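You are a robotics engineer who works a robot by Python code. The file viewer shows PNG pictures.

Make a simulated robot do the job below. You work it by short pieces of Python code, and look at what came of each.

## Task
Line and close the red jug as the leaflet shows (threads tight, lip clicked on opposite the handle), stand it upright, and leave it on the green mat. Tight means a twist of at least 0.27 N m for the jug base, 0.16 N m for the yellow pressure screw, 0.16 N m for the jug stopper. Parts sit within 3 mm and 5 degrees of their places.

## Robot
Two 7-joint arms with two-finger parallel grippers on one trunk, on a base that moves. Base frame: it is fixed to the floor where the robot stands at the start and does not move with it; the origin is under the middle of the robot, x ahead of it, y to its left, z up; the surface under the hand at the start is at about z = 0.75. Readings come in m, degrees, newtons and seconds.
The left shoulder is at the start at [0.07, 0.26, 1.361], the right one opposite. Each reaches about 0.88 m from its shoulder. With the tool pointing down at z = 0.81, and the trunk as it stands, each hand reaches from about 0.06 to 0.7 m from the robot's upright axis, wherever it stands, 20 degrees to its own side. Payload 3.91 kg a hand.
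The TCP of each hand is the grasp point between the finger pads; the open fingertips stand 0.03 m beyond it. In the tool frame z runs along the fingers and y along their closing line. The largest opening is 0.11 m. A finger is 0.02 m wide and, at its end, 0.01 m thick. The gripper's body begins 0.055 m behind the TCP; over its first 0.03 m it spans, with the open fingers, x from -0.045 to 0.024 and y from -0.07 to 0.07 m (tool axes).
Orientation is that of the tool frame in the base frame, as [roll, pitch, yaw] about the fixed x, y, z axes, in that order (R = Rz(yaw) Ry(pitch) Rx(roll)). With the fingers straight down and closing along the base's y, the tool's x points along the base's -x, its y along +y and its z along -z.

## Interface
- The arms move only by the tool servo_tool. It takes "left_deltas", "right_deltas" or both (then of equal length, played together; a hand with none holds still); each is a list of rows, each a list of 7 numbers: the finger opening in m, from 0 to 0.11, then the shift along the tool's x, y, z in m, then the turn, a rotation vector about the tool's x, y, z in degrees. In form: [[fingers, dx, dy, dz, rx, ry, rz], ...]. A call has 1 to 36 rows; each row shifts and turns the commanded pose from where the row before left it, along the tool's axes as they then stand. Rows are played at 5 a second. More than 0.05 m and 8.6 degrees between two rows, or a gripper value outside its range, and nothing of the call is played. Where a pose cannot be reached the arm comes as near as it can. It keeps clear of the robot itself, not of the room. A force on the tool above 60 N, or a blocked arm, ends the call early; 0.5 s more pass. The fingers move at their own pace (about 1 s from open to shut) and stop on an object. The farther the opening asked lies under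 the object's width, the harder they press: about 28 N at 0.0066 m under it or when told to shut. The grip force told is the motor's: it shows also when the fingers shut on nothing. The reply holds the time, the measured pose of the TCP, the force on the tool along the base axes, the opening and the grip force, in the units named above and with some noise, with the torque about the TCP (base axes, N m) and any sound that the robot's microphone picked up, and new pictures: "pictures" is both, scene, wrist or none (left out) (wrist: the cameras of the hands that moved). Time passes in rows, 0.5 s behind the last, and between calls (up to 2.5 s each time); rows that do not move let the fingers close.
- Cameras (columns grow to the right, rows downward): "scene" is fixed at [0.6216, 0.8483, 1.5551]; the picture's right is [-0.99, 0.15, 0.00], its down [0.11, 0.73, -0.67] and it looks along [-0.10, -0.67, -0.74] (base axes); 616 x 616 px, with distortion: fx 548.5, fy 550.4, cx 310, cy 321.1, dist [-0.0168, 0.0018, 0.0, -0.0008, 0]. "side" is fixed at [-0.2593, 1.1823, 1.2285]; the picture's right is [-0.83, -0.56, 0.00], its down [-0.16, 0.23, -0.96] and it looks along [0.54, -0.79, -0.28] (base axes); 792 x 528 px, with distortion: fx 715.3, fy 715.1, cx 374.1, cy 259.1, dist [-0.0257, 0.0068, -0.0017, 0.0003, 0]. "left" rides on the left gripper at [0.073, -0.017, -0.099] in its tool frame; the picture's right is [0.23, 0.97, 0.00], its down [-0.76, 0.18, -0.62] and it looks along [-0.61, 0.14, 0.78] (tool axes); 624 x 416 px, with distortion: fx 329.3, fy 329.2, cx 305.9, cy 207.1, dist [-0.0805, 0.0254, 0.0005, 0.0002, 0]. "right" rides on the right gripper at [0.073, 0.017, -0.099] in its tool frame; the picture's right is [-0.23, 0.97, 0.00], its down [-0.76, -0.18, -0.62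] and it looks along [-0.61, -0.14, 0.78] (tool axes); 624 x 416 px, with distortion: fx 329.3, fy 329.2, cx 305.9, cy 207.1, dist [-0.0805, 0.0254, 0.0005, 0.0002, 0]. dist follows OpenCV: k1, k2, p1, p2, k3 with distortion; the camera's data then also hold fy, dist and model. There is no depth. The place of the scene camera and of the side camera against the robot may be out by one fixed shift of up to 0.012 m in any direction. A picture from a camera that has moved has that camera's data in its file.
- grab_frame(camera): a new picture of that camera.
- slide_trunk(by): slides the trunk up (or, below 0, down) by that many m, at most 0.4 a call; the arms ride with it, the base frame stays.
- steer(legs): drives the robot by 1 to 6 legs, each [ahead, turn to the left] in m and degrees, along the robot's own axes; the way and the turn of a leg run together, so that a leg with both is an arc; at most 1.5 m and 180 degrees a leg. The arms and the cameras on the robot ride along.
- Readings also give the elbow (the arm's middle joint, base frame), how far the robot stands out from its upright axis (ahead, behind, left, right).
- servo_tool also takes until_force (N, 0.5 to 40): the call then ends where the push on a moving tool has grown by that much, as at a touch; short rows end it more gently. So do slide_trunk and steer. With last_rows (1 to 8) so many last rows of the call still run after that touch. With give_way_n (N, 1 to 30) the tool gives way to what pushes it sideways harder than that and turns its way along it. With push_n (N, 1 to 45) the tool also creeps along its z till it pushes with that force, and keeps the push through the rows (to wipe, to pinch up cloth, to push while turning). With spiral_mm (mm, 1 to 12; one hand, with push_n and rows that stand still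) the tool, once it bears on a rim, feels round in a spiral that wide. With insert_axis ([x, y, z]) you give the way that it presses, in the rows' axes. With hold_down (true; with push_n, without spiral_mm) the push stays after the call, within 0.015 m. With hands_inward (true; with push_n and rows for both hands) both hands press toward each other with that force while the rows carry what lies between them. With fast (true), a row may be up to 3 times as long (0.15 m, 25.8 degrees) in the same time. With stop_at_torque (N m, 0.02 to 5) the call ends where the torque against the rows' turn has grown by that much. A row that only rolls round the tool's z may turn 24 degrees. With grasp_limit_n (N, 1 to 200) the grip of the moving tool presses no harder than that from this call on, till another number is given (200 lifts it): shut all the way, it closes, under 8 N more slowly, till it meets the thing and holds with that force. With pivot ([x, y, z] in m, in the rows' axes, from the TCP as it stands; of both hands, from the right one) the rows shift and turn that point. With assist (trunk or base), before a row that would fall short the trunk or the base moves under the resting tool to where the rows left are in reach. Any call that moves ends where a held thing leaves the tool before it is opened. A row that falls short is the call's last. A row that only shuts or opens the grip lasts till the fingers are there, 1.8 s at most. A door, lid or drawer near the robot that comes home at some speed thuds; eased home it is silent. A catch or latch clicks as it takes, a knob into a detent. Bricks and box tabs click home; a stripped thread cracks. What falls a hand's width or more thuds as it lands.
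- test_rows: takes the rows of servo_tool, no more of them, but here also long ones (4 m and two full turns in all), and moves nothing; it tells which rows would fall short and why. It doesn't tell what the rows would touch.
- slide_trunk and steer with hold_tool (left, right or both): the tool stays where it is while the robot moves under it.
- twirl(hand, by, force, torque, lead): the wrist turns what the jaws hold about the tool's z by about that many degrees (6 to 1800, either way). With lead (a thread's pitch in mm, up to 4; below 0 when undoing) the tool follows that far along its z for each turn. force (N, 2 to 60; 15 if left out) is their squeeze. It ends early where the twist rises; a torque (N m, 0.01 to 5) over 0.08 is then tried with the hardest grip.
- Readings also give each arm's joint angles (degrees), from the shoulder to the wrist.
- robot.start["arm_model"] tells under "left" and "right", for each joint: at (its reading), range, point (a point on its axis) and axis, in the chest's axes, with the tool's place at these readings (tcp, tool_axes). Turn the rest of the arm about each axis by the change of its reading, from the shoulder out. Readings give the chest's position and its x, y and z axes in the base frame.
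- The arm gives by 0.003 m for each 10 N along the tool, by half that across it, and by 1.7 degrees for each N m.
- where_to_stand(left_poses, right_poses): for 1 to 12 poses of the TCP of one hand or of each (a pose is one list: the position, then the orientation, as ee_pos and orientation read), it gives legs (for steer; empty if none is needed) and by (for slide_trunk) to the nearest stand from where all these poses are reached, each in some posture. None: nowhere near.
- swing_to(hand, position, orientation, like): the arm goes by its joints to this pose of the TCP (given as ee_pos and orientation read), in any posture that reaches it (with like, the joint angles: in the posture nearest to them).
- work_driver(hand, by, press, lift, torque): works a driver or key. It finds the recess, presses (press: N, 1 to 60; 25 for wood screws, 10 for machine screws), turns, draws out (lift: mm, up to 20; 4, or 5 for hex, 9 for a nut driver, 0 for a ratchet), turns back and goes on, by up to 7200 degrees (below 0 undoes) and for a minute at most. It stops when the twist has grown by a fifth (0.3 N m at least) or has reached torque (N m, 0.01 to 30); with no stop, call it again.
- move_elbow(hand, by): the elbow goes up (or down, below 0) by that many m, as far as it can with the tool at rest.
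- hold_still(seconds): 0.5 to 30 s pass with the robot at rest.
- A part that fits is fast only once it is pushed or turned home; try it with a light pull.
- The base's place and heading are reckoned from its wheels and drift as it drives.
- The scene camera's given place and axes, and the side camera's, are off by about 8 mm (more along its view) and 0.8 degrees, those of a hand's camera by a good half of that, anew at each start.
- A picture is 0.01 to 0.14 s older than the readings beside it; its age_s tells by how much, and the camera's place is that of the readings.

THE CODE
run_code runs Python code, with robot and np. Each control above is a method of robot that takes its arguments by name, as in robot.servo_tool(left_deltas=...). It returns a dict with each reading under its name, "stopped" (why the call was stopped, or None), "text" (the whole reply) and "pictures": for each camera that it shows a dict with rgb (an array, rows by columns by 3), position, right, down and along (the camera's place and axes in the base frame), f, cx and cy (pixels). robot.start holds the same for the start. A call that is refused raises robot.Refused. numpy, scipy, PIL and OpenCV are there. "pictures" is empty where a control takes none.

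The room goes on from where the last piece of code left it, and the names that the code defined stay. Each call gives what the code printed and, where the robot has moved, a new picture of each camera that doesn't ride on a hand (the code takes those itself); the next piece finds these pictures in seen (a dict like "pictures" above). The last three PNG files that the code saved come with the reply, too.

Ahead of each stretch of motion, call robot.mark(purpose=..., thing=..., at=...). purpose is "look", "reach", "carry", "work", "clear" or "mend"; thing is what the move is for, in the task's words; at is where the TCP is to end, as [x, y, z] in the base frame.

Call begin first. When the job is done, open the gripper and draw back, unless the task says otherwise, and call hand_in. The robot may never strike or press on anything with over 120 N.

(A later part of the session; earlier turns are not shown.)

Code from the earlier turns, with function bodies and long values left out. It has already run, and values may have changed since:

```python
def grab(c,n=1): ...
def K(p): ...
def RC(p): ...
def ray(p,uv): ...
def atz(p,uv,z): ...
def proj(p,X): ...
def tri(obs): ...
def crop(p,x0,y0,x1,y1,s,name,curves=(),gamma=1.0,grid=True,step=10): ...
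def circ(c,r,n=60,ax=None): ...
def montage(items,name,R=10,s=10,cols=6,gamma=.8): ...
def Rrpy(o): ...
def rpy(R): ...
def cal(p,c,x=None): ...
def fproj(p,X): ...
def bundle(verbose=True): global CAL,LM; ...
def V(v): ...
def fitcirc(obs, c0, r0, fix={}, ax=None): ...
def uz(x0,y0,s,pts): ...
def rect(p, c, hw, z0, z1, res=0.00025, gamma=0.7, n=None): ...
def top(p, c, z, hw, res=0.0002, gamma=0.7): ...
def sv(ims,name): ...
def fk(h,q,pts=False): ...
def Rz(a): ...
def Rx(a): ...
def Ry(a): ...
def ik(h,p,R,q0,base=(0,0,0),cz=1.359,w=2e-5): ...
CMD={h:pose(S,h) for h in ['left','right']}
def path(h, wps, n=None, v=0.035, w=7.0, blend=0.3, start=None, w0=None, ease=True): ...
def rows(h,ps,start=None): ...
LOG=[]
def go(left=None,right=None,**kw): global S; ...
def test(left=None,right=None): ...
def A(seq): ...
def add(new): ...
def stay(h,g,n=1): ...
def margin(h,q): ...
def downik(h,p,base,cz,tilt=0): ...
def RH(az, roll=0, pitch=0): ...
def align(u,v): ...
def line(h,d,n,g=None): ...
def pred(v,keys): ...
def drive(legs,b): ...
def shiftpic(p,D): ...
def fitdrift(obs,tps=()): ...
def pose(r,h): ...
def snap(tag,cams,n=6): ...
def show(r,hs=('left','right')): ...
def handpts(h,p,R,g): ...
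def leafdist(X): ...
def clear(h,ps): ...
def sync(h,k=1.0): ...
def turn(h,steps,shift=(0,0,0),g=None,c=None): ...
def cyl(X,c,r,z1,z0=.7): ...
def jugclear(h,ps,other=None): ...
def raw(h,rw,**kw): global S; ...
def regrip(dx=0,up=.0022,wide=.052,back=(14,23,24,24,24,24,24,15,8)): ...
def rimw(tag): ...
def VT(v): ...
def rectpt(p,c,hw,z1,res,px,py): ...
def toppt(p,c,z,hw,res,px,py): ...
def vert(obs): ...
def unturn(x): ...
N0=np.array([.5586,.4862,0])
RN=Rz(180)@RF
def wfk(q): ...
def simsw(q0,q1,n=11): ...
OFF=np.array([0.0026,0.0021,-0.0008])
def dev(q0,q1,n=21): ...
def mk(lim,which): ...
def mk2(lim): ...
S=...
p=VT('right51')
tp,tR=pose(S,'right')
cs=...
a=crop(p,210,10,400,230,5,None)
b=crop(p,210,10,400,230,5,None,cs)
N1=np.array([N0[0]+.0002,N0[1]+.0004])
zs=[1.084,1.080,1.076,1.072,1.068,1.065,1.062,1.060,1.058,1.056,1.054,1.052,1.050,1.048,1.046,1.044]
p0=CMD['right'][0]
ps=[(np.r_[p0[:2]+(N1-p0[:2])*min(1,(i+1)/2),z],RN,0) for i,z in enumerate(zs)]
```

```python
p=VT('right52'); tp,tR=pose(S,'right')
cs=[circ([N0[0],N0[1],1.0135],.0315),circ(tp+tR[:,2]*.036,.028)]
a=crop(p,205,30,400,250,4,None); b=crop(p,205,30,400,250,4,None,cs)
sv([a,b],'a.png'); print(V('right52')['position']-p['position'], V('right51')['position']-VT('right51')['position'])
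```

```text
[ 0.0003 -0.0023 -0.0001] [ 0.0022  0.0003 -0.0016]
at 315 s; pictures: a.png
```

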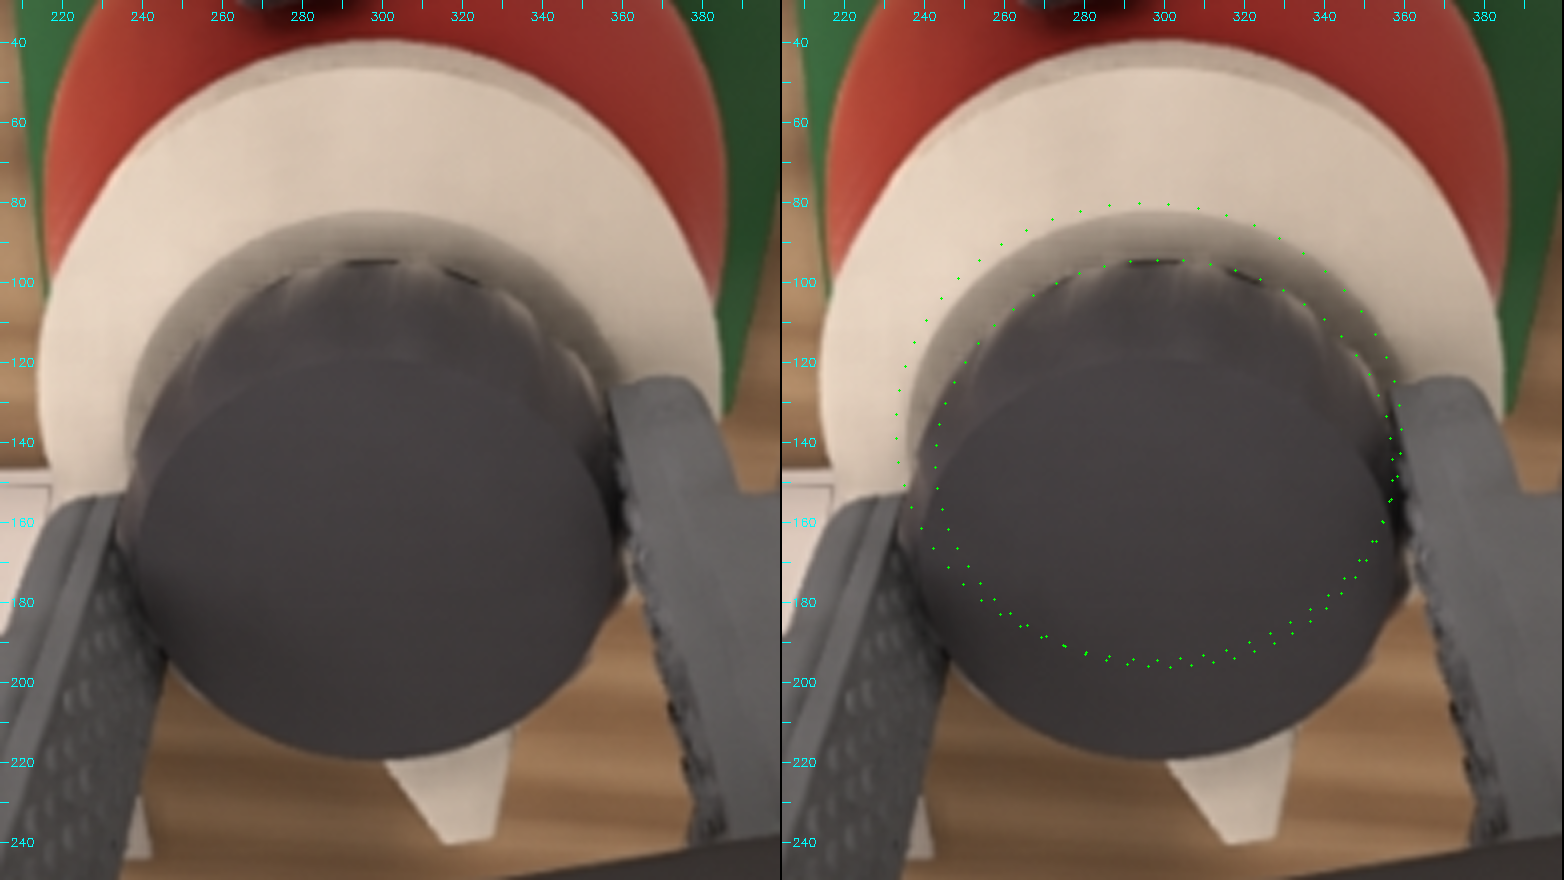

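```python
robot.mark(purpose='work',thing='jug stopper',at=[float(x) for x in np.array([.5596,.4875,1.051])-OFF])
steps=[4,8]+[12]*15+[10,8]+[6]*17
print(len(steps),sum(steps))
y0=rpy(pose(S,'right')[1])[2]
go(right=turn('right',steps,shift=(-.0008,-.0004,0)),push_n=4,stop_at_torque=.12); show(S,['left'])
snap('53',['scene','right'])
sv([rect(V('scene53'),N0,.06,.95,1.10),V('right53')['rgb']],'a.png')
```

```text
36 312
t 322.8 stopped: None chest z 1.3661
  right [0.56   0.4871 1.0527] [-180.     0.2 -132. ] F [2.1, 1.5, 2.4] M [-0.09, 0.06, 0.03] w 0.0554 27.9 q [86.7, -15.2, -95.1, 67.5, -84.8, -1.5, 141.8] err mm [0. 0. 0.] deg [0. 0. 0.]
   {"right joints allow a turn about the tool's z of": [30.0, -230.0]}
t 322.8 stopped: None chest z 1.3661
  left [0.4475 0.4974 0.9101] [ -42.3  -89.7 -167.9] F [-1.7, 0.1, 0.8] M [0.01, -0.05, -0.06] w 0.0153 27.3 q [27.9, 41.0, -112.2, 96.4, 59.2, 10.9, -139.3] err mm [ 0.2  0.3 -0.3] deg [ 0.3 -0.1 -0.1]
   {"right joints allow a turn about the tool's z of": [30.0, -230.0]}
at 323 s; pictures: scene, side, a.png
```

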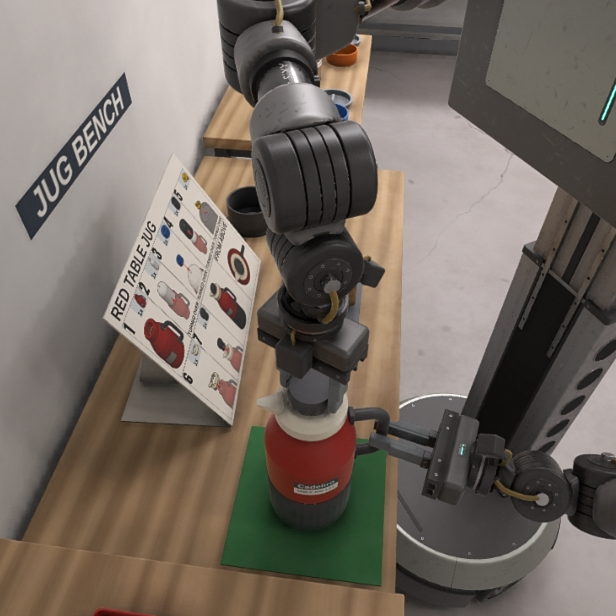

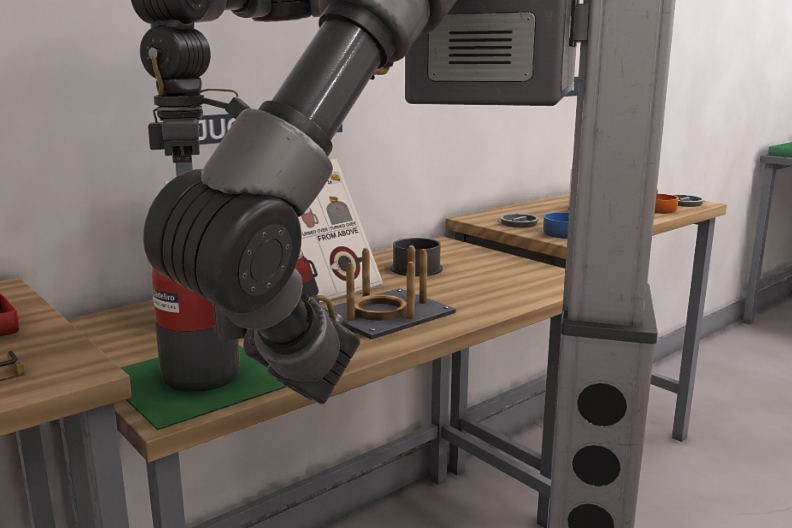

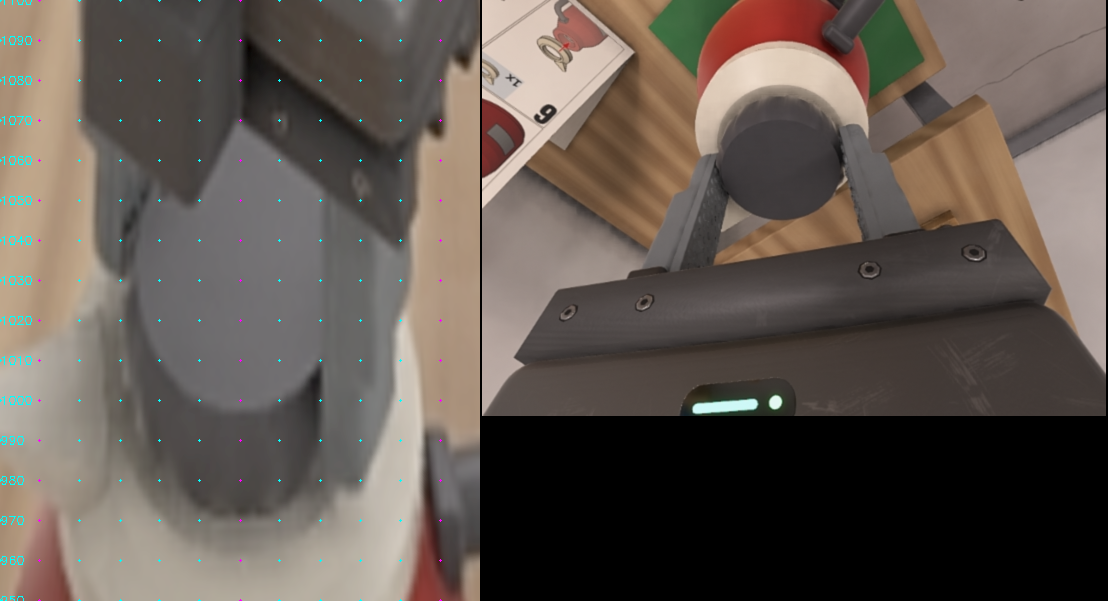

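```python
def rg(tot,g=.072):
    n=int(np.ceil((tot-24)/23.5)); st=[12]+[(tot-24)/n]*n+[12]
    return [[g,0,0,0,0,0,0]]+[[g,0,0,0,0,0,-s] for s in st]+[[0,0,0,0,0,0,0]]
for tot in [300,270,225]:
    print(tot,robot.test_rows(right_deltas=[[float(x) for x in r] for r in rg(tot)])['text'])
```

```text
300 every row is in reach
270 every row is in reach
225 every row is in reach
at 323 s; pictures: scene, side
```

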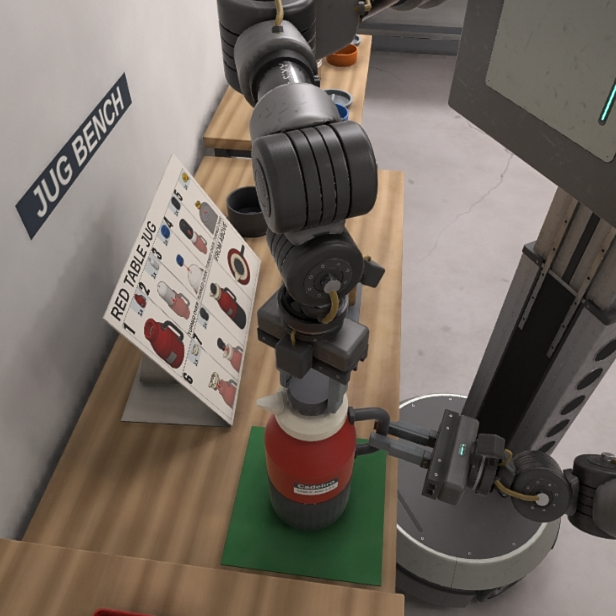

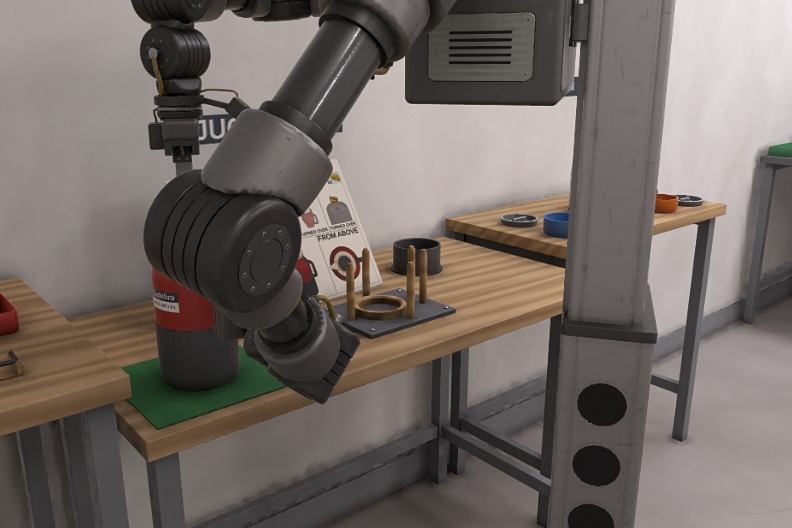

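```python
robot.mark(purpose='work',thing='jug stopper',at=[float(x) for x in np.array([.56,.4872,1.052])-OFF])
rw=rg(270); rw[1][3]=-.001; rw[2][3]=-.001
raw('right',rw); show(S,['left'])
if S['stopped'] is None and .052<S['right_width']<.059 and np.linalg.norm(S['right_force'][:2])<6:
    steps=[3,6]+[7.5]*34
    go(right=turn('right',steps),push_n=4,stop_at_torque=.11); show(S,['left'])
snap('54',['scene','right'])
sv([rect(V('scene54'),N0,.06,.95,1.10),V('right54')['rgb']],'a.png')
```

```text
t 327.4 stopped: None chest z 1.3662
  right [0.5592 0.4859 1.052 ] [179.7   0.1 138.1] F [0.1, 1.9, 0.9] M [0.04, -0.04, -0.02] w 0.0554 28.1 q [100.8, -18.1, -119.0, 75.9, -60.5, 17.2, -115.0] err mm [0. 0. 0.] deg [0. 0. 0.]
   {"right joints allow a turn about the tool's z of": [300.0, -60.0]}
t 327.4 stopped: None chest z 1.3662
  left [0.4476 0.4973 0.9101] [ -43.2  -89.8 -166.9] F [0.1, -1.0, 1.3] M [0.03, -0.04, -0.06] w 0.0153 28.5 q [27.9, 41.0, -112.2, 96.4, 59.3, 10.9, -139.3] err mm [ 0.3  0.2 -0.3] deg [0.3 0.  0. ]
   {"right joints allow a turn about the tool's z of": [300.0, -60.0]}
t 335.0 stopped: None chest z 1.3662
  right [0.5597 0.4857 1.0486] [ 180.     0.1 -126. ] F [1.8, -0.3, 4.2] M [-0.04, -0.25, 0.03] w 0.0554 27.8 q [86.2, -15.0, -94.8, 67.4, -84.9, -1.9, 135.5] err mm [0. 0. 0.] deg [0. 0. 0.]
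   {"right joints allow a turn about the tool's z of": [30.0, -230.0]}
t 335.0 stopped: None chest z 1.3662
  left [0.4476 0.4976 0.9101] [ -70.5  -89.8 -139.7] F [0.8, -0.1, 1.3] M [0.09, 0.08, -0.03] w 0.0153 28.4 q [27.9, 41.0, -112.1, 96.6, 59.3, 10.6, -139.3] err mm [ 0.3  0.5 -0.3] deg [ 0.3  0.1 -0.1]
   {"right joints allow a turn about the tool's z of": [30.0, -230.0]}
at 335 s; pictures: scene, side, a.png
```

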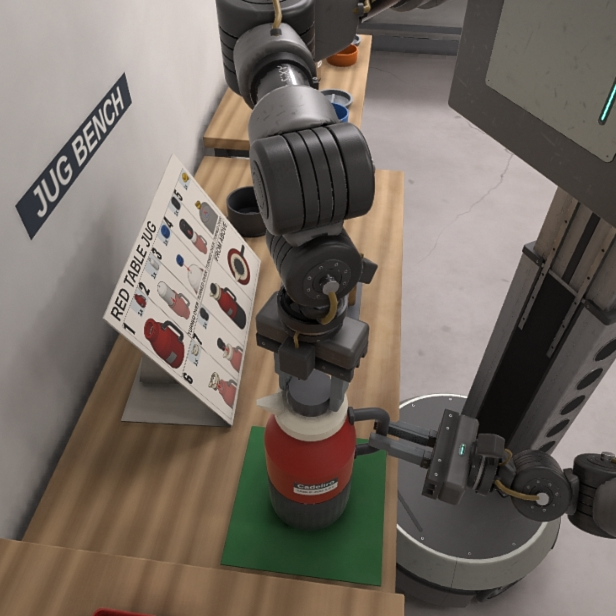

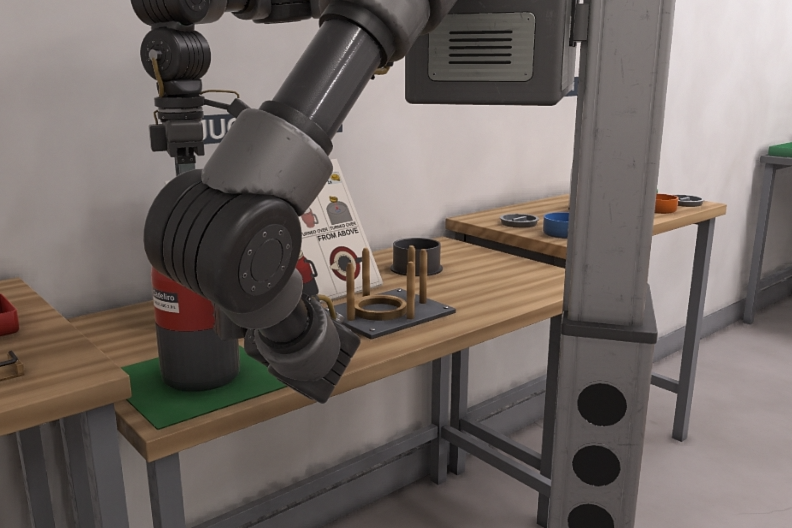

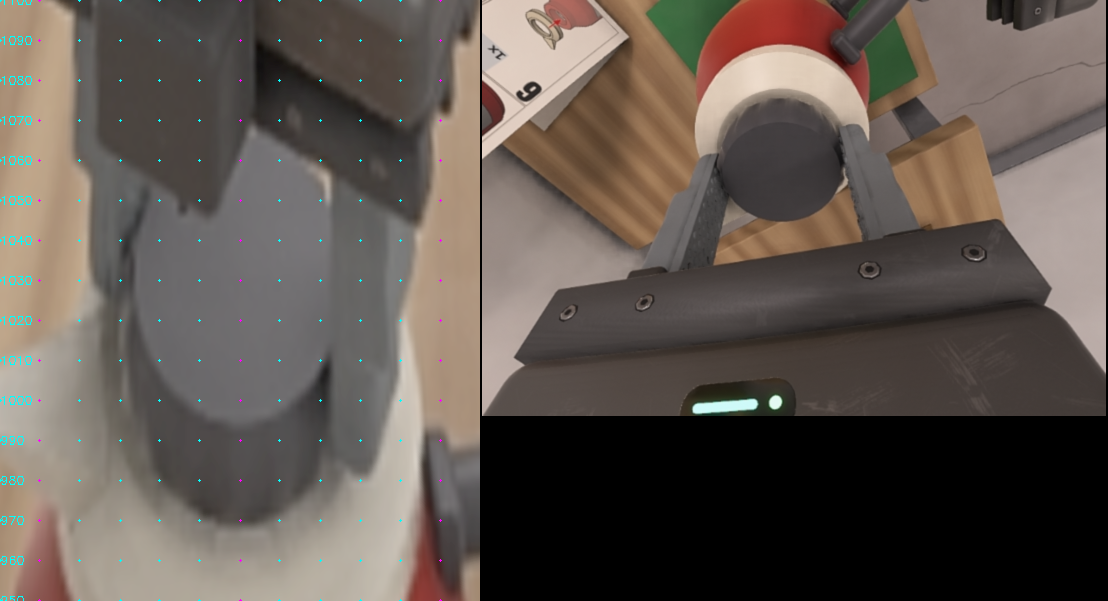

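```python
robot.mark(purpose='work',thing='jug stopper',at=[float(x) for x in np.array([.5597,.4865,1.050])-OFF])
g=.070; sh=CMD['right'][1].T@np.array([.0003,.0006,.0045])
rw=[[g,0,0,0,0,0,0],[g,*sh,0,0,-5]]+[[g,0,0,0,0,0,-a] for a in [15]+[23.8]*10+[12]]+[[0,0,0,0,0,0,0]]
raw('right',rw); show(S,['left'])
if S['stopped'] is None and .052<S['right_width']<.059 and np.linalg.norm(S['right_force'][:2])<6:
    steps=[3,5]+[6]*34
    go(right=turn('right',steps),push_n=4,stop_at_torque=.11); show(S,['left'])
snap('55',['scene','right'])
sv([rect(V('scene55'),N0,.06,.95,1.10),V('right55')['rgb']],'a.png')
```

```text
t 339.4 stopped: None chest z 1.3659
  right [0.56   0.4872 1.0533] [-179.7   -0.1  143.9] F [-0.7, -0.9, 0.4] M [-0.01, 0.02, -0.03] w 0.0554 27.7 q [102.2, -19.1, -121.5, 75.8, -57.9, 19.8, -119.8] err mm [0. 0. 0.] deg [0. 0. 0.]
   {"right joints allow a turn about the tool's z of": [300.0, -60.0]}
t 339.4 stopped: None chest z 1.3659
  left [0.4477 0.4976 0.9102] [ -49.4  -89.9 -160.6] F [1.0, 1.1, 1.3] M [0.01, 0.02, 0.04] w 0.0153 28.3 q [28.0, 41.0, -112.2, 96.6, 59.3, 10.7, -139.3] err mm [ 0.4  0.5 -0.2] deg [0.2 0.1 0.1]
   {"right joints allow a turn about the tool's z of": [300.0, -60.0]}
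t 344.5 stopped: stopped in row 23 (right hand): the torque grew by the amount asked; the commanded pose is now the measured one chest z 1.3658
  right [0.5609 0.4856 1.0523] [-179.9    0.    19.1] F [-0.2, 0.2, 0.4] M [-0.03, 0.01, -0.15] w 0.0554 27.7 q [89.5, -15.2, -100.1, 69.3, -80.2, 3.0, -7.2] err mm [0. 0. 0.] deg [0. 0. 0.]
   {"right joints allow a turn about the tool's z of": [180.0, -180.0]}
t 344.5 stopped: stopped in row 23 (right hand): the torque grew by the amount asked; the commanded pose is now the measured one chest z 1.3658
  left [0.4475 0.4975 0.9101] [ -51.4  -89.8 -158.5] F [0.5, -0.7, 0.3] M [0.05, -0.01, 0.05] w 0.0153 28.2 q [27.9, 41.0, -112.2, 96.6, 59.4, 10.7, -139.4] err mm [ 0.2  0.4 -0.3] deg [0.3 0.  0.2]
   {"right joints allow a turn about the tool's z of": [180.0, -180.0]}
at 344 s; pictures: scene, side, a.png
```

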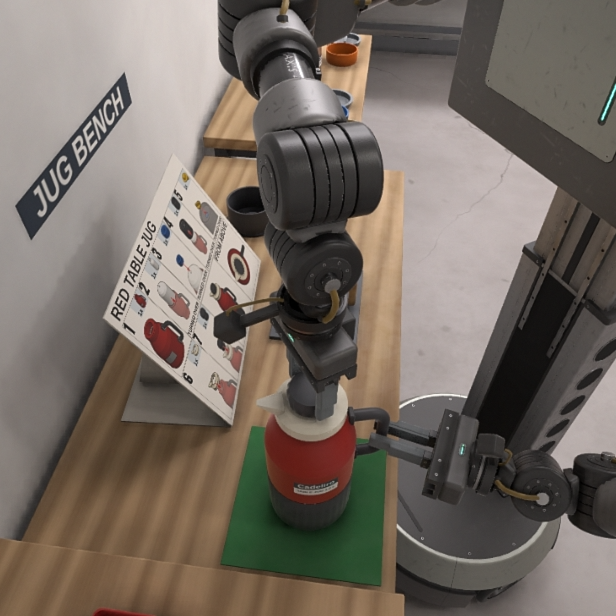

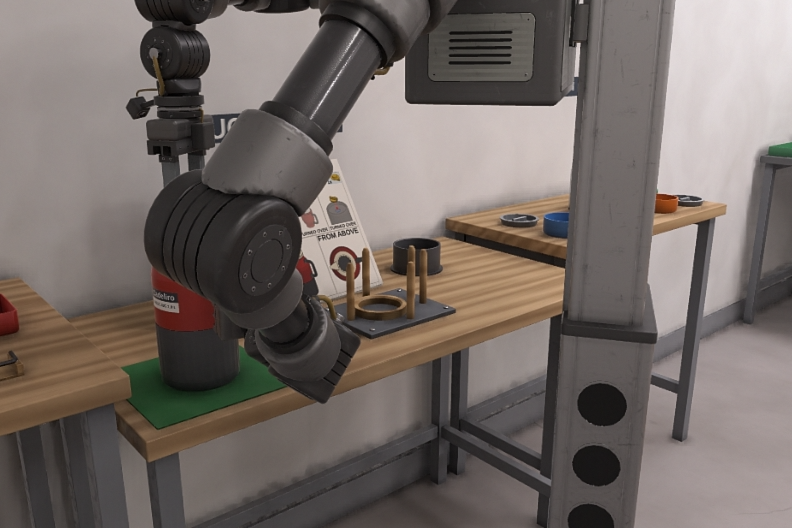

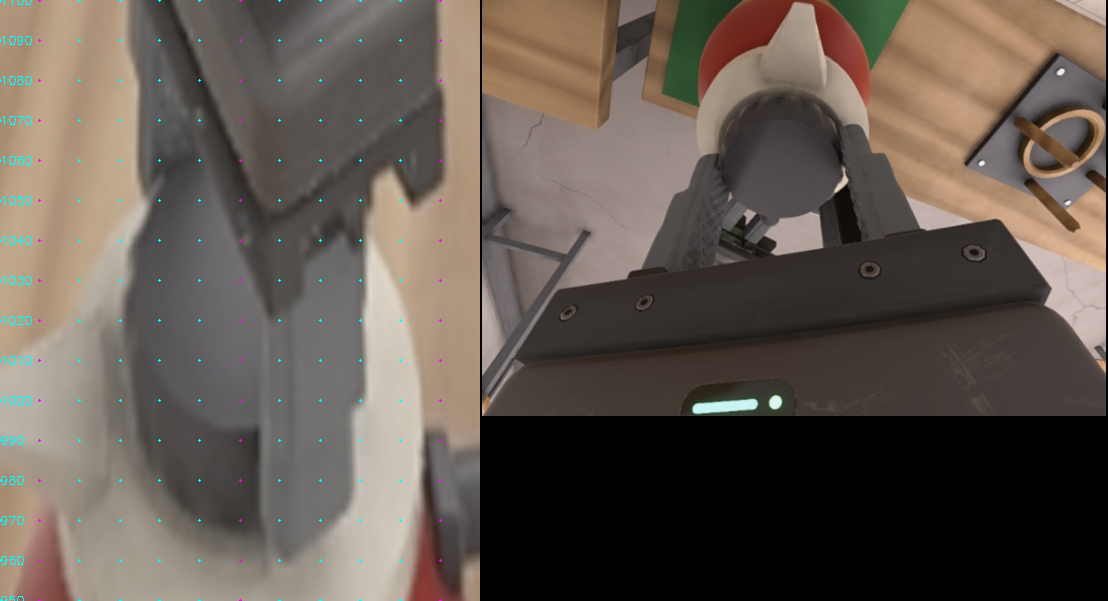

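```python
for i,r in enumerate(LOG):
    if r['stopped'] and 'torque' in r['stopped']:
        print('---')
        for r2 in LOG[i:i+7]:
            print(r2['time'],r2['right_orientation'][2],r2['right_moment'],r2['right_force'],r2['left_moment'],r2['right_width'],(r2['stopped'] or '')[:40])
```

```text
---
145.4 -106.5 [-0.02, -0.01, 0.05] [-0.6, 0.4, -0.2] [0.0, -0.01, 0.01] 0.0867 stopped in row 14 (right hand): the torq
148.1 -107.5 [0.02, 0.01, 0.03] [-0.8, -0.7, 4.4] [0.01, -0.03, 0.0] 0.0867 
154.0 -108.0 [-0.06, -0.1, 0.39] [0.6, -1.4, 3.1] [-0.01, 0.0, 0.02] 0.0867 
163.1 95.0 [0.02, -0.01, -0.02] [-0.5, -0.1, 0.1] [0.03, 0.02, -0.04] 0.0274 
164.6 94.7 [-0.01, -0.04, 0.02] [0.8, -0.7, 2.9] [0.01, 0.0, 0.02] 0.0212 
165.6 94.7 [-0.01, 0.01, -0.02] [-1.0, 0.2, 4.0] [0.02, 0.01, 0.02] 0.007 
169.9 172.3 [-0.03, -0.05, -0.01] [0.2, 0.3, -0.3] [0.01, 0.0, -0.02] 0.007 
---
222.6 9.7 [-0.01, 0.03, -0.07] [0.3, 0.4, -0.2] [0.01, -0.03, 0.01] 0.007 stopped in row 5 (right hand): the torqu
223.2 8.1 [0.05, -0.01, 0.01] [-0.4, 0.5, 0.3] [0.0, 0.02, 0.01] 0.007 
223.7 7.4 [0.03, -0.02, 0.12] [0.0, 0.5, 1.5] [0.01, 0.02, -0.03] 0.007 
224.3 7.0 [0.01, -0.02, 0.21] [-0.6, -0.6, -0.2] [0.0, -0.01, 0.0] 0.007 
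224.9 6.8 [0.01, 0.01, 0.23] [-0.6, -1.0, -0.8] [0.0, 0.01, 0.01] 0.007 
231.2 5.9 [-0.02, 0.0, 0.05] [1.6, 0.3, 1.8] [-0.01, -0.01, -0.01] 0.087 
233.3 5.8 [0.03, -0.02, -0.01] [-0.3, -0.4, -6.3] [-0.03, 0.0, 0.03] 0.087 
---
344.5 19.1 [-0.03, 0.01, -0.15] [-0.2, 0.2, 0.4] [0.05, -0.01, 0.05] 0.0554 stopped in row 23 (right hand): the torq
at 344 s; pictures: none, as the robot has not moved
```

```python
robot.mark(purpose='work',thing='jug stopper',at=[float(x) for x in S['right_ee_pos']])
prev=None
for k in range(10):
    M=S['right_moment'][2]
    if M>=.235: break
    st=float(np.clip((.28-M)*2.4,.25,1.0))
    raw('right',[[0,0,0,0,0,0,st]])
    if S['stopped']: break
print(S['text'])
```

```text
t 345.0 stopped: None chest z 1.3632
  right [0.561  0.4856 1.0523] [-179.8   -0.1   18.8] F [1.1, -1.0, -0.2] M [-0.03, 0.01, 0.08] w 0.0554 27.8 q [90.6, -15.3, -101.6, 69.9, -78.9, 4.5, -6.2] err mm [0. 0. 0.] deg [0. 0. 0.]
   {"right joints allow a turn about the tool's z of": [180.0, -180.0]}
t 345.7 stopped: None chest z 1.3631
  right [0.5606 0.4856 1.0523] [-179.8   -0.1   18.3] F [0.4, -0.8, 1.0] M [0.03, -0.03, 0.15] w 0.0554 27.1 q [91.4, -15.5, -102.9, 70.4, -77.7, 5.5, -4.9] err mm [0. 0. 0.] deg [0. 0. 0.]
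   {"right joints allow a turn about the tool's z of": [180.0, -180.0]}
t 346.1 stopped: None chest z 1.3637
  right [0.561  0.4854 1.0523] [-179.9   -0.1   18. ] F [0.5, -0.3, 1.7] M [-0.02, -0.02, 0.15] w 0.0554 28.1 q [92.0, -15.6, -104.2, 70.7, -76.4, 6.6, -4.1] err mm [0. 0. 0.] deg [0. 0. 0.]
   {"right joints allow a turn about the tool's z of": [180.0, -170.0]}
t 346.7 stopped: None chest z 1.3673
  right [0.5606 0.4854 1.0523] [-179.9   -0.2   17.7] F [1.3, -0.5, 1.2] M [0.0, 0.01, 0.06] w 0.0554 28.7 q [92.9, -15.8, -106.4, 71.3, -74.2, 7.9, -2.8] err mm [0. 0. 0.] deg [0. 0. 0.]
   {"right joints allow a turn about the tool's z of": [180.0, -160.0]}
t 347.3 stopped: None chest z 1.3659
  right [0.5609 0.4855 1.0523] [-179.8   -0.1   16.9] F [0.1, -0.8, 0.1] M [0.05, 0.03, 0.14] w 0.0554 27.8 q [93.9, -16.0, -107.9, 71.8, -72.8, 9.3, -1.2] err mm [0. 0. 0.] deg [0. 0. 0.]
   {"right joints allow a turn about the tool's z of": [170.0, -150.0]}
t 347.9 stopped: None chest z 1.3632
  right [0.5609 0.4855 1.0523] [-179.7   -0.1   16.7] F [0.5, -0.6, 0.6] M [-0.05, 0.02, 0.16] w 0.0554 28.1 q [95.0, -16.1, -109.2, 72.5, -71.4, 10.6, -0.1] err mm [0. 0. 0.] deg [0. 0. 0.]
   {"right joints allow a turn about the tool's z of": [170.0, -140.0]}
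t 348.4 stopped: None chest z 1.3633
  right [0.5607 0.4854 1.0523] [-179.9   -0.2   16.3] F [1.4, -0.1, 0.1] M [0.0, 0.0, 0.18] w 0.0554 28.1 q [95.0, -16.1, -109.1, 72.6, -71.5, 10.5, 0.3] err mm [0. 0. 0.] deg [0. 0. 0.]
   {"right joints allow a turn about the tool's z of": [170.0, -140.0]}
t 348.7 stopped: None chest z 1.3633
  right [0.5606 0.4855 1.0523] [-179.9   -0.2   16.2] F [0.6, -1.0, 0.4] M [-0.02, 0.06, 0.18] w 0.0554 27.8 q [95.0, -16.2, -109.1, 72.6, -71.5, 10.5, 0.4] err mm [0. 0. 0.] deg [0. 0. 0.]
   {"right joints allow a turn about the tool's z of": [170.0, -140.0]}
t 349.2 stopped: None chest z 1.3633
  right [0.5608 0.4854 1.0523] [-179.8   -0.1   16.1] F [1.1, -0.3, 0.7] M [0.02, 0.03, 0.15] w 0.0554 28.4 q [95.0, -16.1, -109.1, 72.5, -71.5, 10.5, 0.5] err mm [0. 0. 0.] deg [0. 0. 0.]
   {"right joints allow a turn about the tool's z of": [170.0, -140.0]}
t 349.7 stopped: None chest z 1.3633
  right [0.5606 0.4854 1.0523] [-179.8   -0.1   15.8] F [1.4, -0.3, 0.8] M [0.02, -0.06, 0.17] w 0.0554 27.9 q [94.9, -16.1, -109.0, 72.6, -71.6, 10.4, 0.9] err mm [0. 0. 0.] deg [0. 0. 0.]
   {"right joints allow a turn about the tool's z of": [170.0, -140.0]}
time: 349.7
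left_ee_pos: [0.4452, 0.4938, 0.9112]
left_orientation: [-47.3, -89.8, -163.0]
left_force: [-0.3, 1.0, 0.7]
left_moment: [0.0, 0.02, -0.08]
left_width: 0.0153
left_finger_force: 28.5
left_joint angles: [28.1, 41.2, -112.3, 96.8, 59.2, 10.8, -139.4]
left_elbow: [0.1721, 0.7766, 1.091]
right_ee_pos: [0.5578, 0.4833, 1.0531]
right_orientation: [-179.8, -0.1, 15.8]
right_force: [1.4, -0.3, 0.8]
right_moment: [0.02, -0.06, 0.17]
right_width: 0.0554
right_finger_force: 27.9
right_joint angles: [94.9, -16.1, -109.0, 72.6, -71.6, 10.4, 0.9]
right_elbow: [0.5633, 0.2564, 1.3842]
right joints allow a turn about the tool's z of: [170.0, -140.0]
trunk travel left (down, up): [-0.875, 0.065]
robot x, y, heading: [0.1201, 0.2537, 17.2]
stands out: [0.585, 0.284, 0.568, 0.33]
chest position: [0.121, 0.2529, 1.3633]
chest axes: [[0.9561, 0.293, -0.0002], [-0.293, 0.9561, -0.0001], [0.0001, 0.0001, 1.0]]
at 350 s; pictures: scene, side
```

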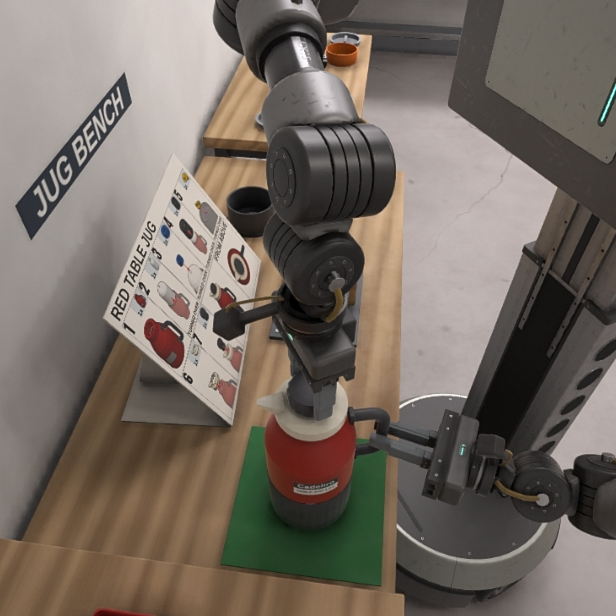

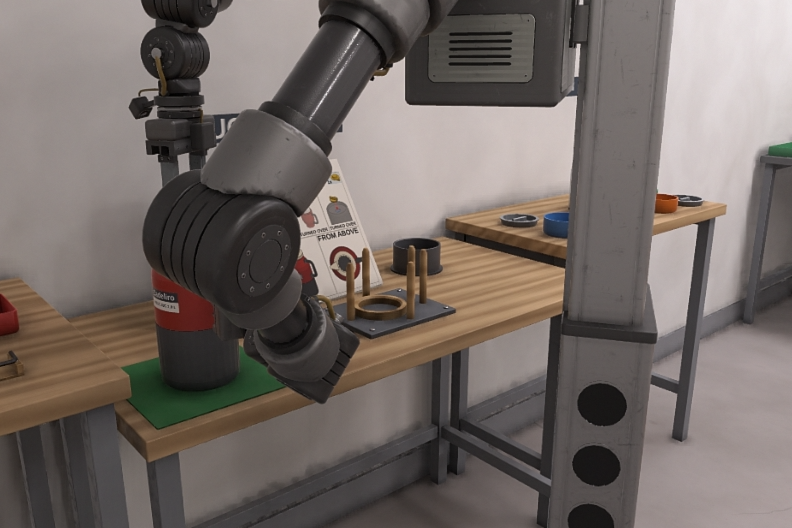

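```python
snap('56',['scene','right','left'])
raw('right',[[0,0,0,0,0,0,1.0]]*7,stop_at_torque=.11); show(S,['left'])
snap('57',['scene','right','left'])
sv([crop(V('right55'),200,0,400,260,3,None),crop(V('right56'),200,0,400,260,3,None),crop(V('right57'),200,0,400,260,3,None)],'a.png')
```

```text
t 352.7 stopped: None chest z 1.3658
  right [0.561  0.4852 1.0522] [-179.8   -0.1    8.6] F [0.1, -1.6, 0.5] M [0.01, 0.0, 0.16] w 0.0554 28.0 q [95.8, -16.4, -110.7, 73.0, -69.8, 11.6, 8.9] err mm [0. 0. 0.] deg [0. 0. 0.]
   {"right joints allow a turn about the tool's z of": [170.0, -130.0]}
t 352.7 stopped: None chest z 1.3658
  left [0.4481 0.4959 0.9105] [ -52.6  -89.8 -157.7] F [1.2, 1.5, 1.5] M [-0.01, -0.01, -0.04] w 0.0153 27.8 q [28.0, 41.1, -112.2, 96.6, 59.2, 10.8, -139.3] err mm [ 0.8 -1.2  0.1] deg [ 0.3  0.  -0.2]
   {"right joints allow a turn about the tool's z of": [170.0, -130.0]}
at 353 s; pictures: scene, side, a.png
```

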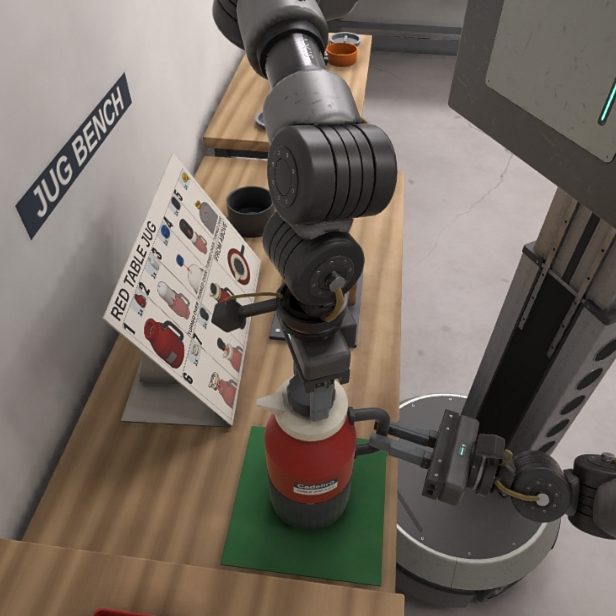

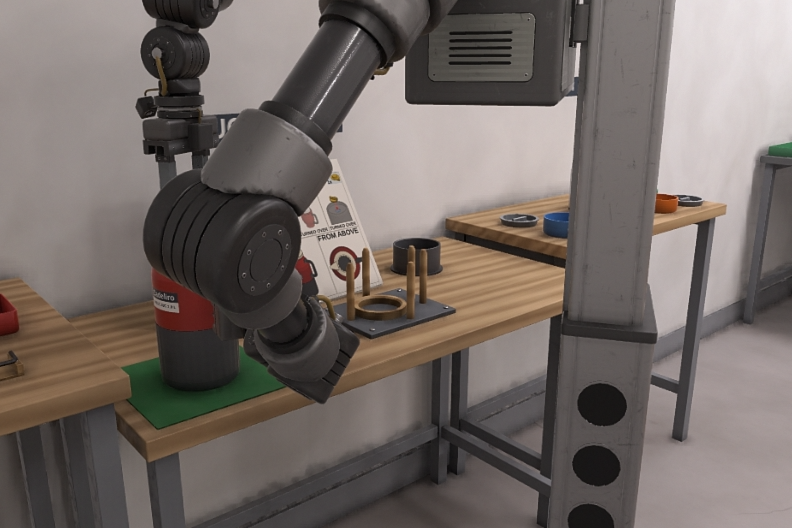

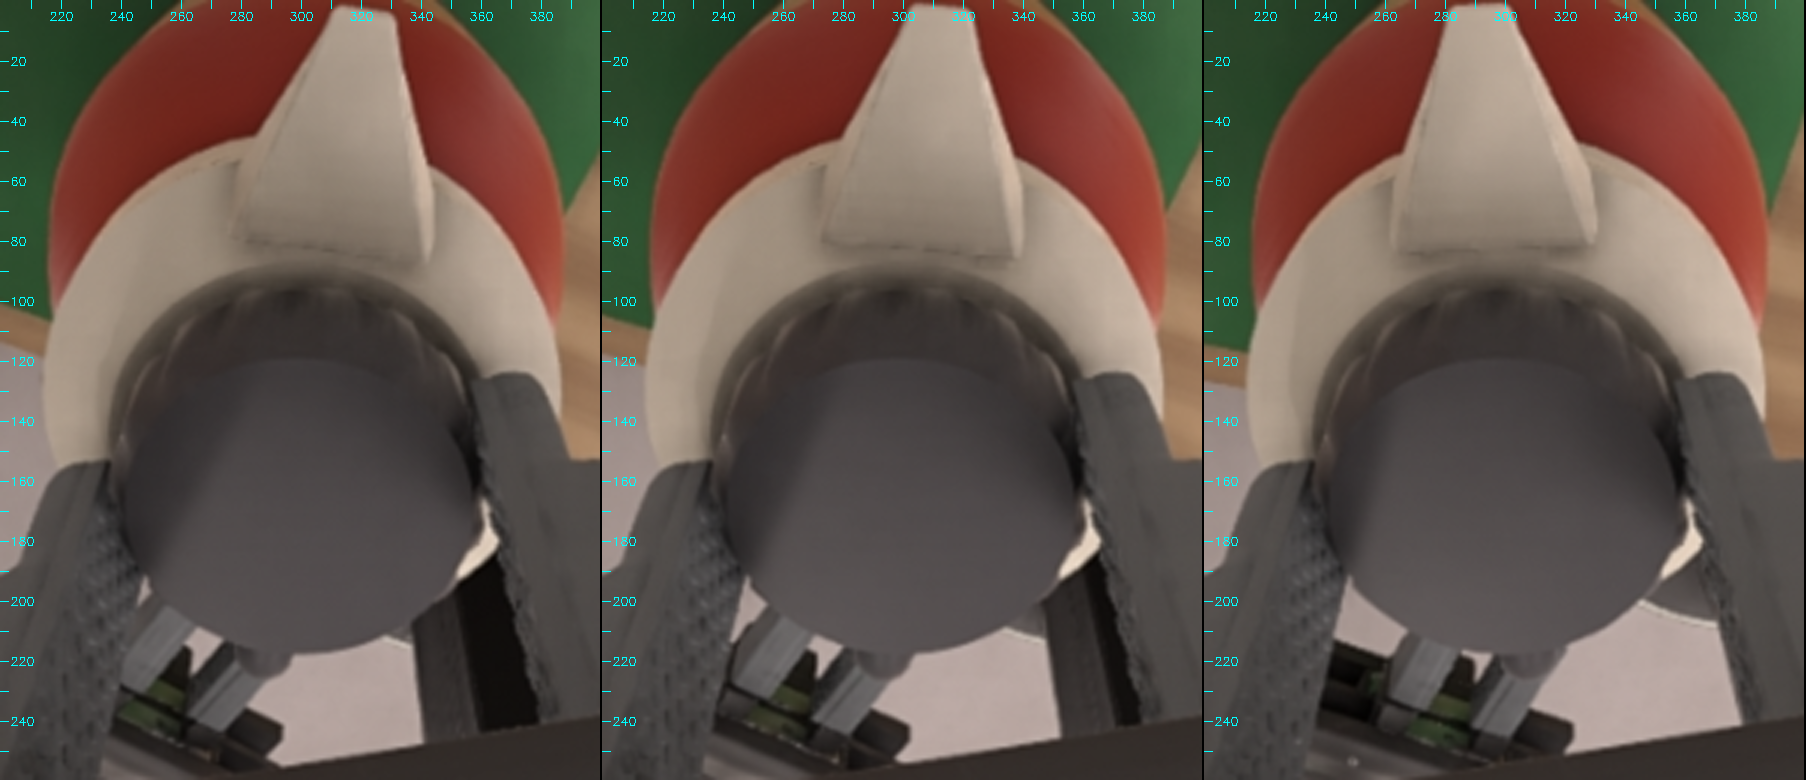

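```python
raw('right',[[0,0,0,.000012,0,0,2.0]]*30,stop_at_torque=.10); show(S,['left'])
snap('58',['scene','right','left'])
sv([crop(V('right57'),200,0,400,260,3,None),crop(V('right58'),200,0,400,260,3,None),rect(V('scene58'),N0,.06,.95,1.10)],'a.png')
```

```text
t 353.5 stopped: stopped in row 2 (right hand): the torque grew by the amount asked; the commanded pose is now the measured one chest z 1.3658
  right [0.5609 0.4855 1.0522] [-179.6   -0.1    7.6] F [0.4, -0.4, 0.0] M [0.05, 0.02, -0.22] w 0.0554 28.9 q [95.6, -16.4, -110.5, 72.9, -70.1, 11.4, 9.8] err mm [0. 0. 0.] deg [0. 0. 0.]
   {"right joints allow a turn about the tool's z of": [170.0, -130.0]}
t 353.5 stopped: stopped in row 2 (right hand): the torque grew by the amount asked; the commanded pose is now the measured one chest z 1.3658
  left [0.4481 0.4955 0.9104] [ -49.4  -89.7 -160.5] F [-0.8, -0.9, 1.1] M [0.0, -0.01, 0.2] w 0.0153 28.3 q [27.8, 41.0, -112.1, 96.7, 59.5, 10.6, -139.5] err mm [ 0.8 -1.6  0. ] deg [ 0.3 -0.1  0.2]
   {"right joints allow a turn about the tool's z of": [170.0, -130.0]}
at 354 s; pictures: scene, side, a.png
```

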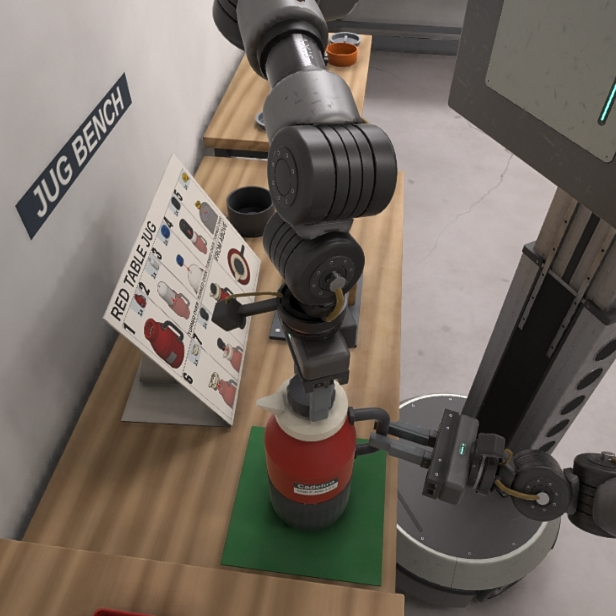

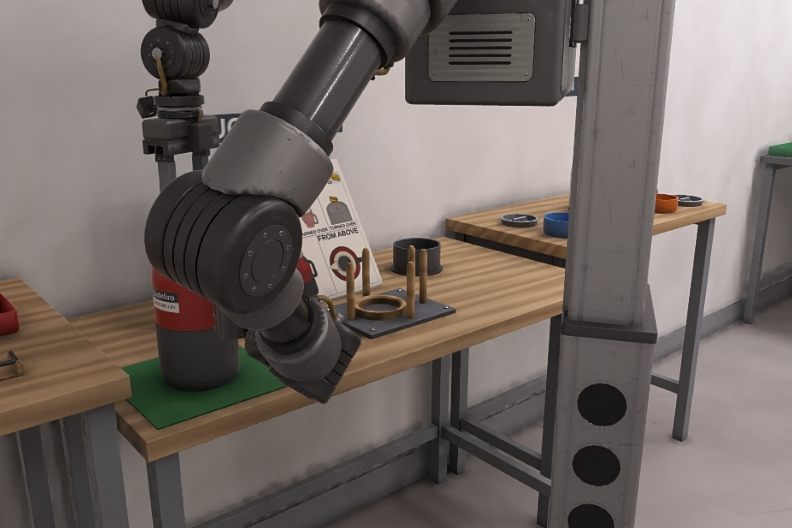

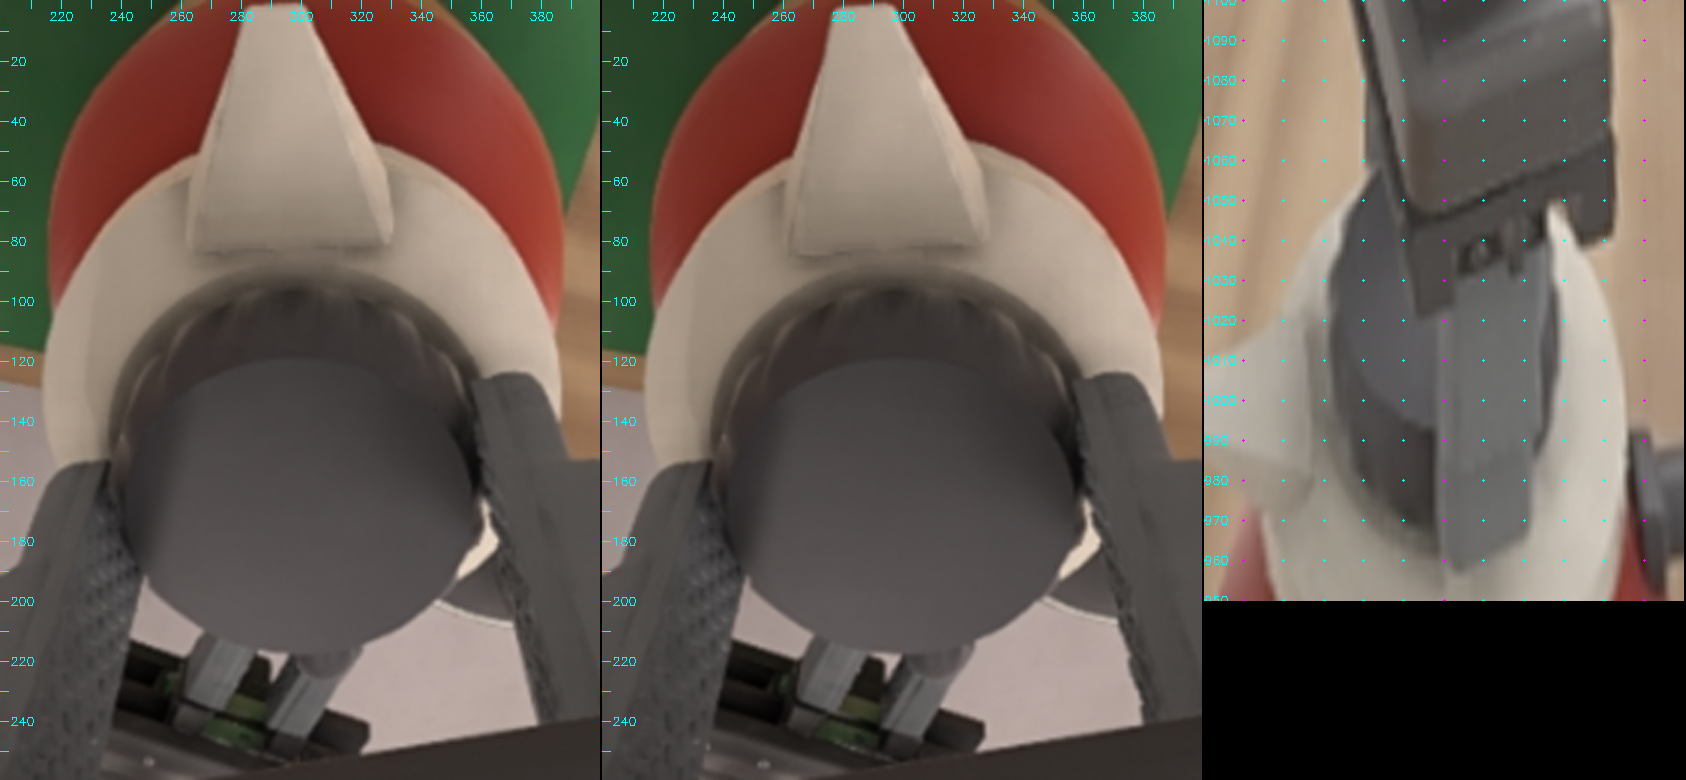

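```python
raw('right',[[0,0,0,0,0,0,1.0]]*6,stop_at_torque=.62); show(S,['left'])
print([ (k,v) for k,v in S.items() if 'sound' in k or 'heard' in k])
snap('59',['scene','right','left'])
sv([crop(V('right58'),200,0,400,260,3,None),crop(V('right59'),200,0,400,260,3,None),rect(V('scene59'),N0,.06,.95,1.10)],'a.png')
```

```text
t 355.4 stopped: None chest z 1.3658
  right [0.5601 0.4854 1.0511] [-179.6    0.     2.7] F [0.3, -1.7, 1.2] M [-0.03, -0.08, 0.31] w 0.0554 27.8 q [95.1, -16.1, -109.6, 72.7, -71.0, 10.6, 14.2] err mm [0. 0. 0.] deg [0. 0. 0.]
   {"right joints allow a turn about the tool's z of": [160.0, -140.0]}
t 355.4 stopped: None chest z 1.3658
  left [0.4482 0.4961 0.9104] [ -43.   -89.8 -167.4] F [0.7, 1.6, 1.4] M [0.09, 0.03, -0.15] w 0.0153 28.0 q [28.1, 41.1, -112.3, 96.6, 59.2, 10.9, -139.2] err mm [ 0.9 -1.   0. ] deg [ 0.3  0.  -0.3]
   {"right joints allow a turn about the tool's z of": [160.0, -140.0]}
[]
at 355 s; pictures: scene, side, a.png
```

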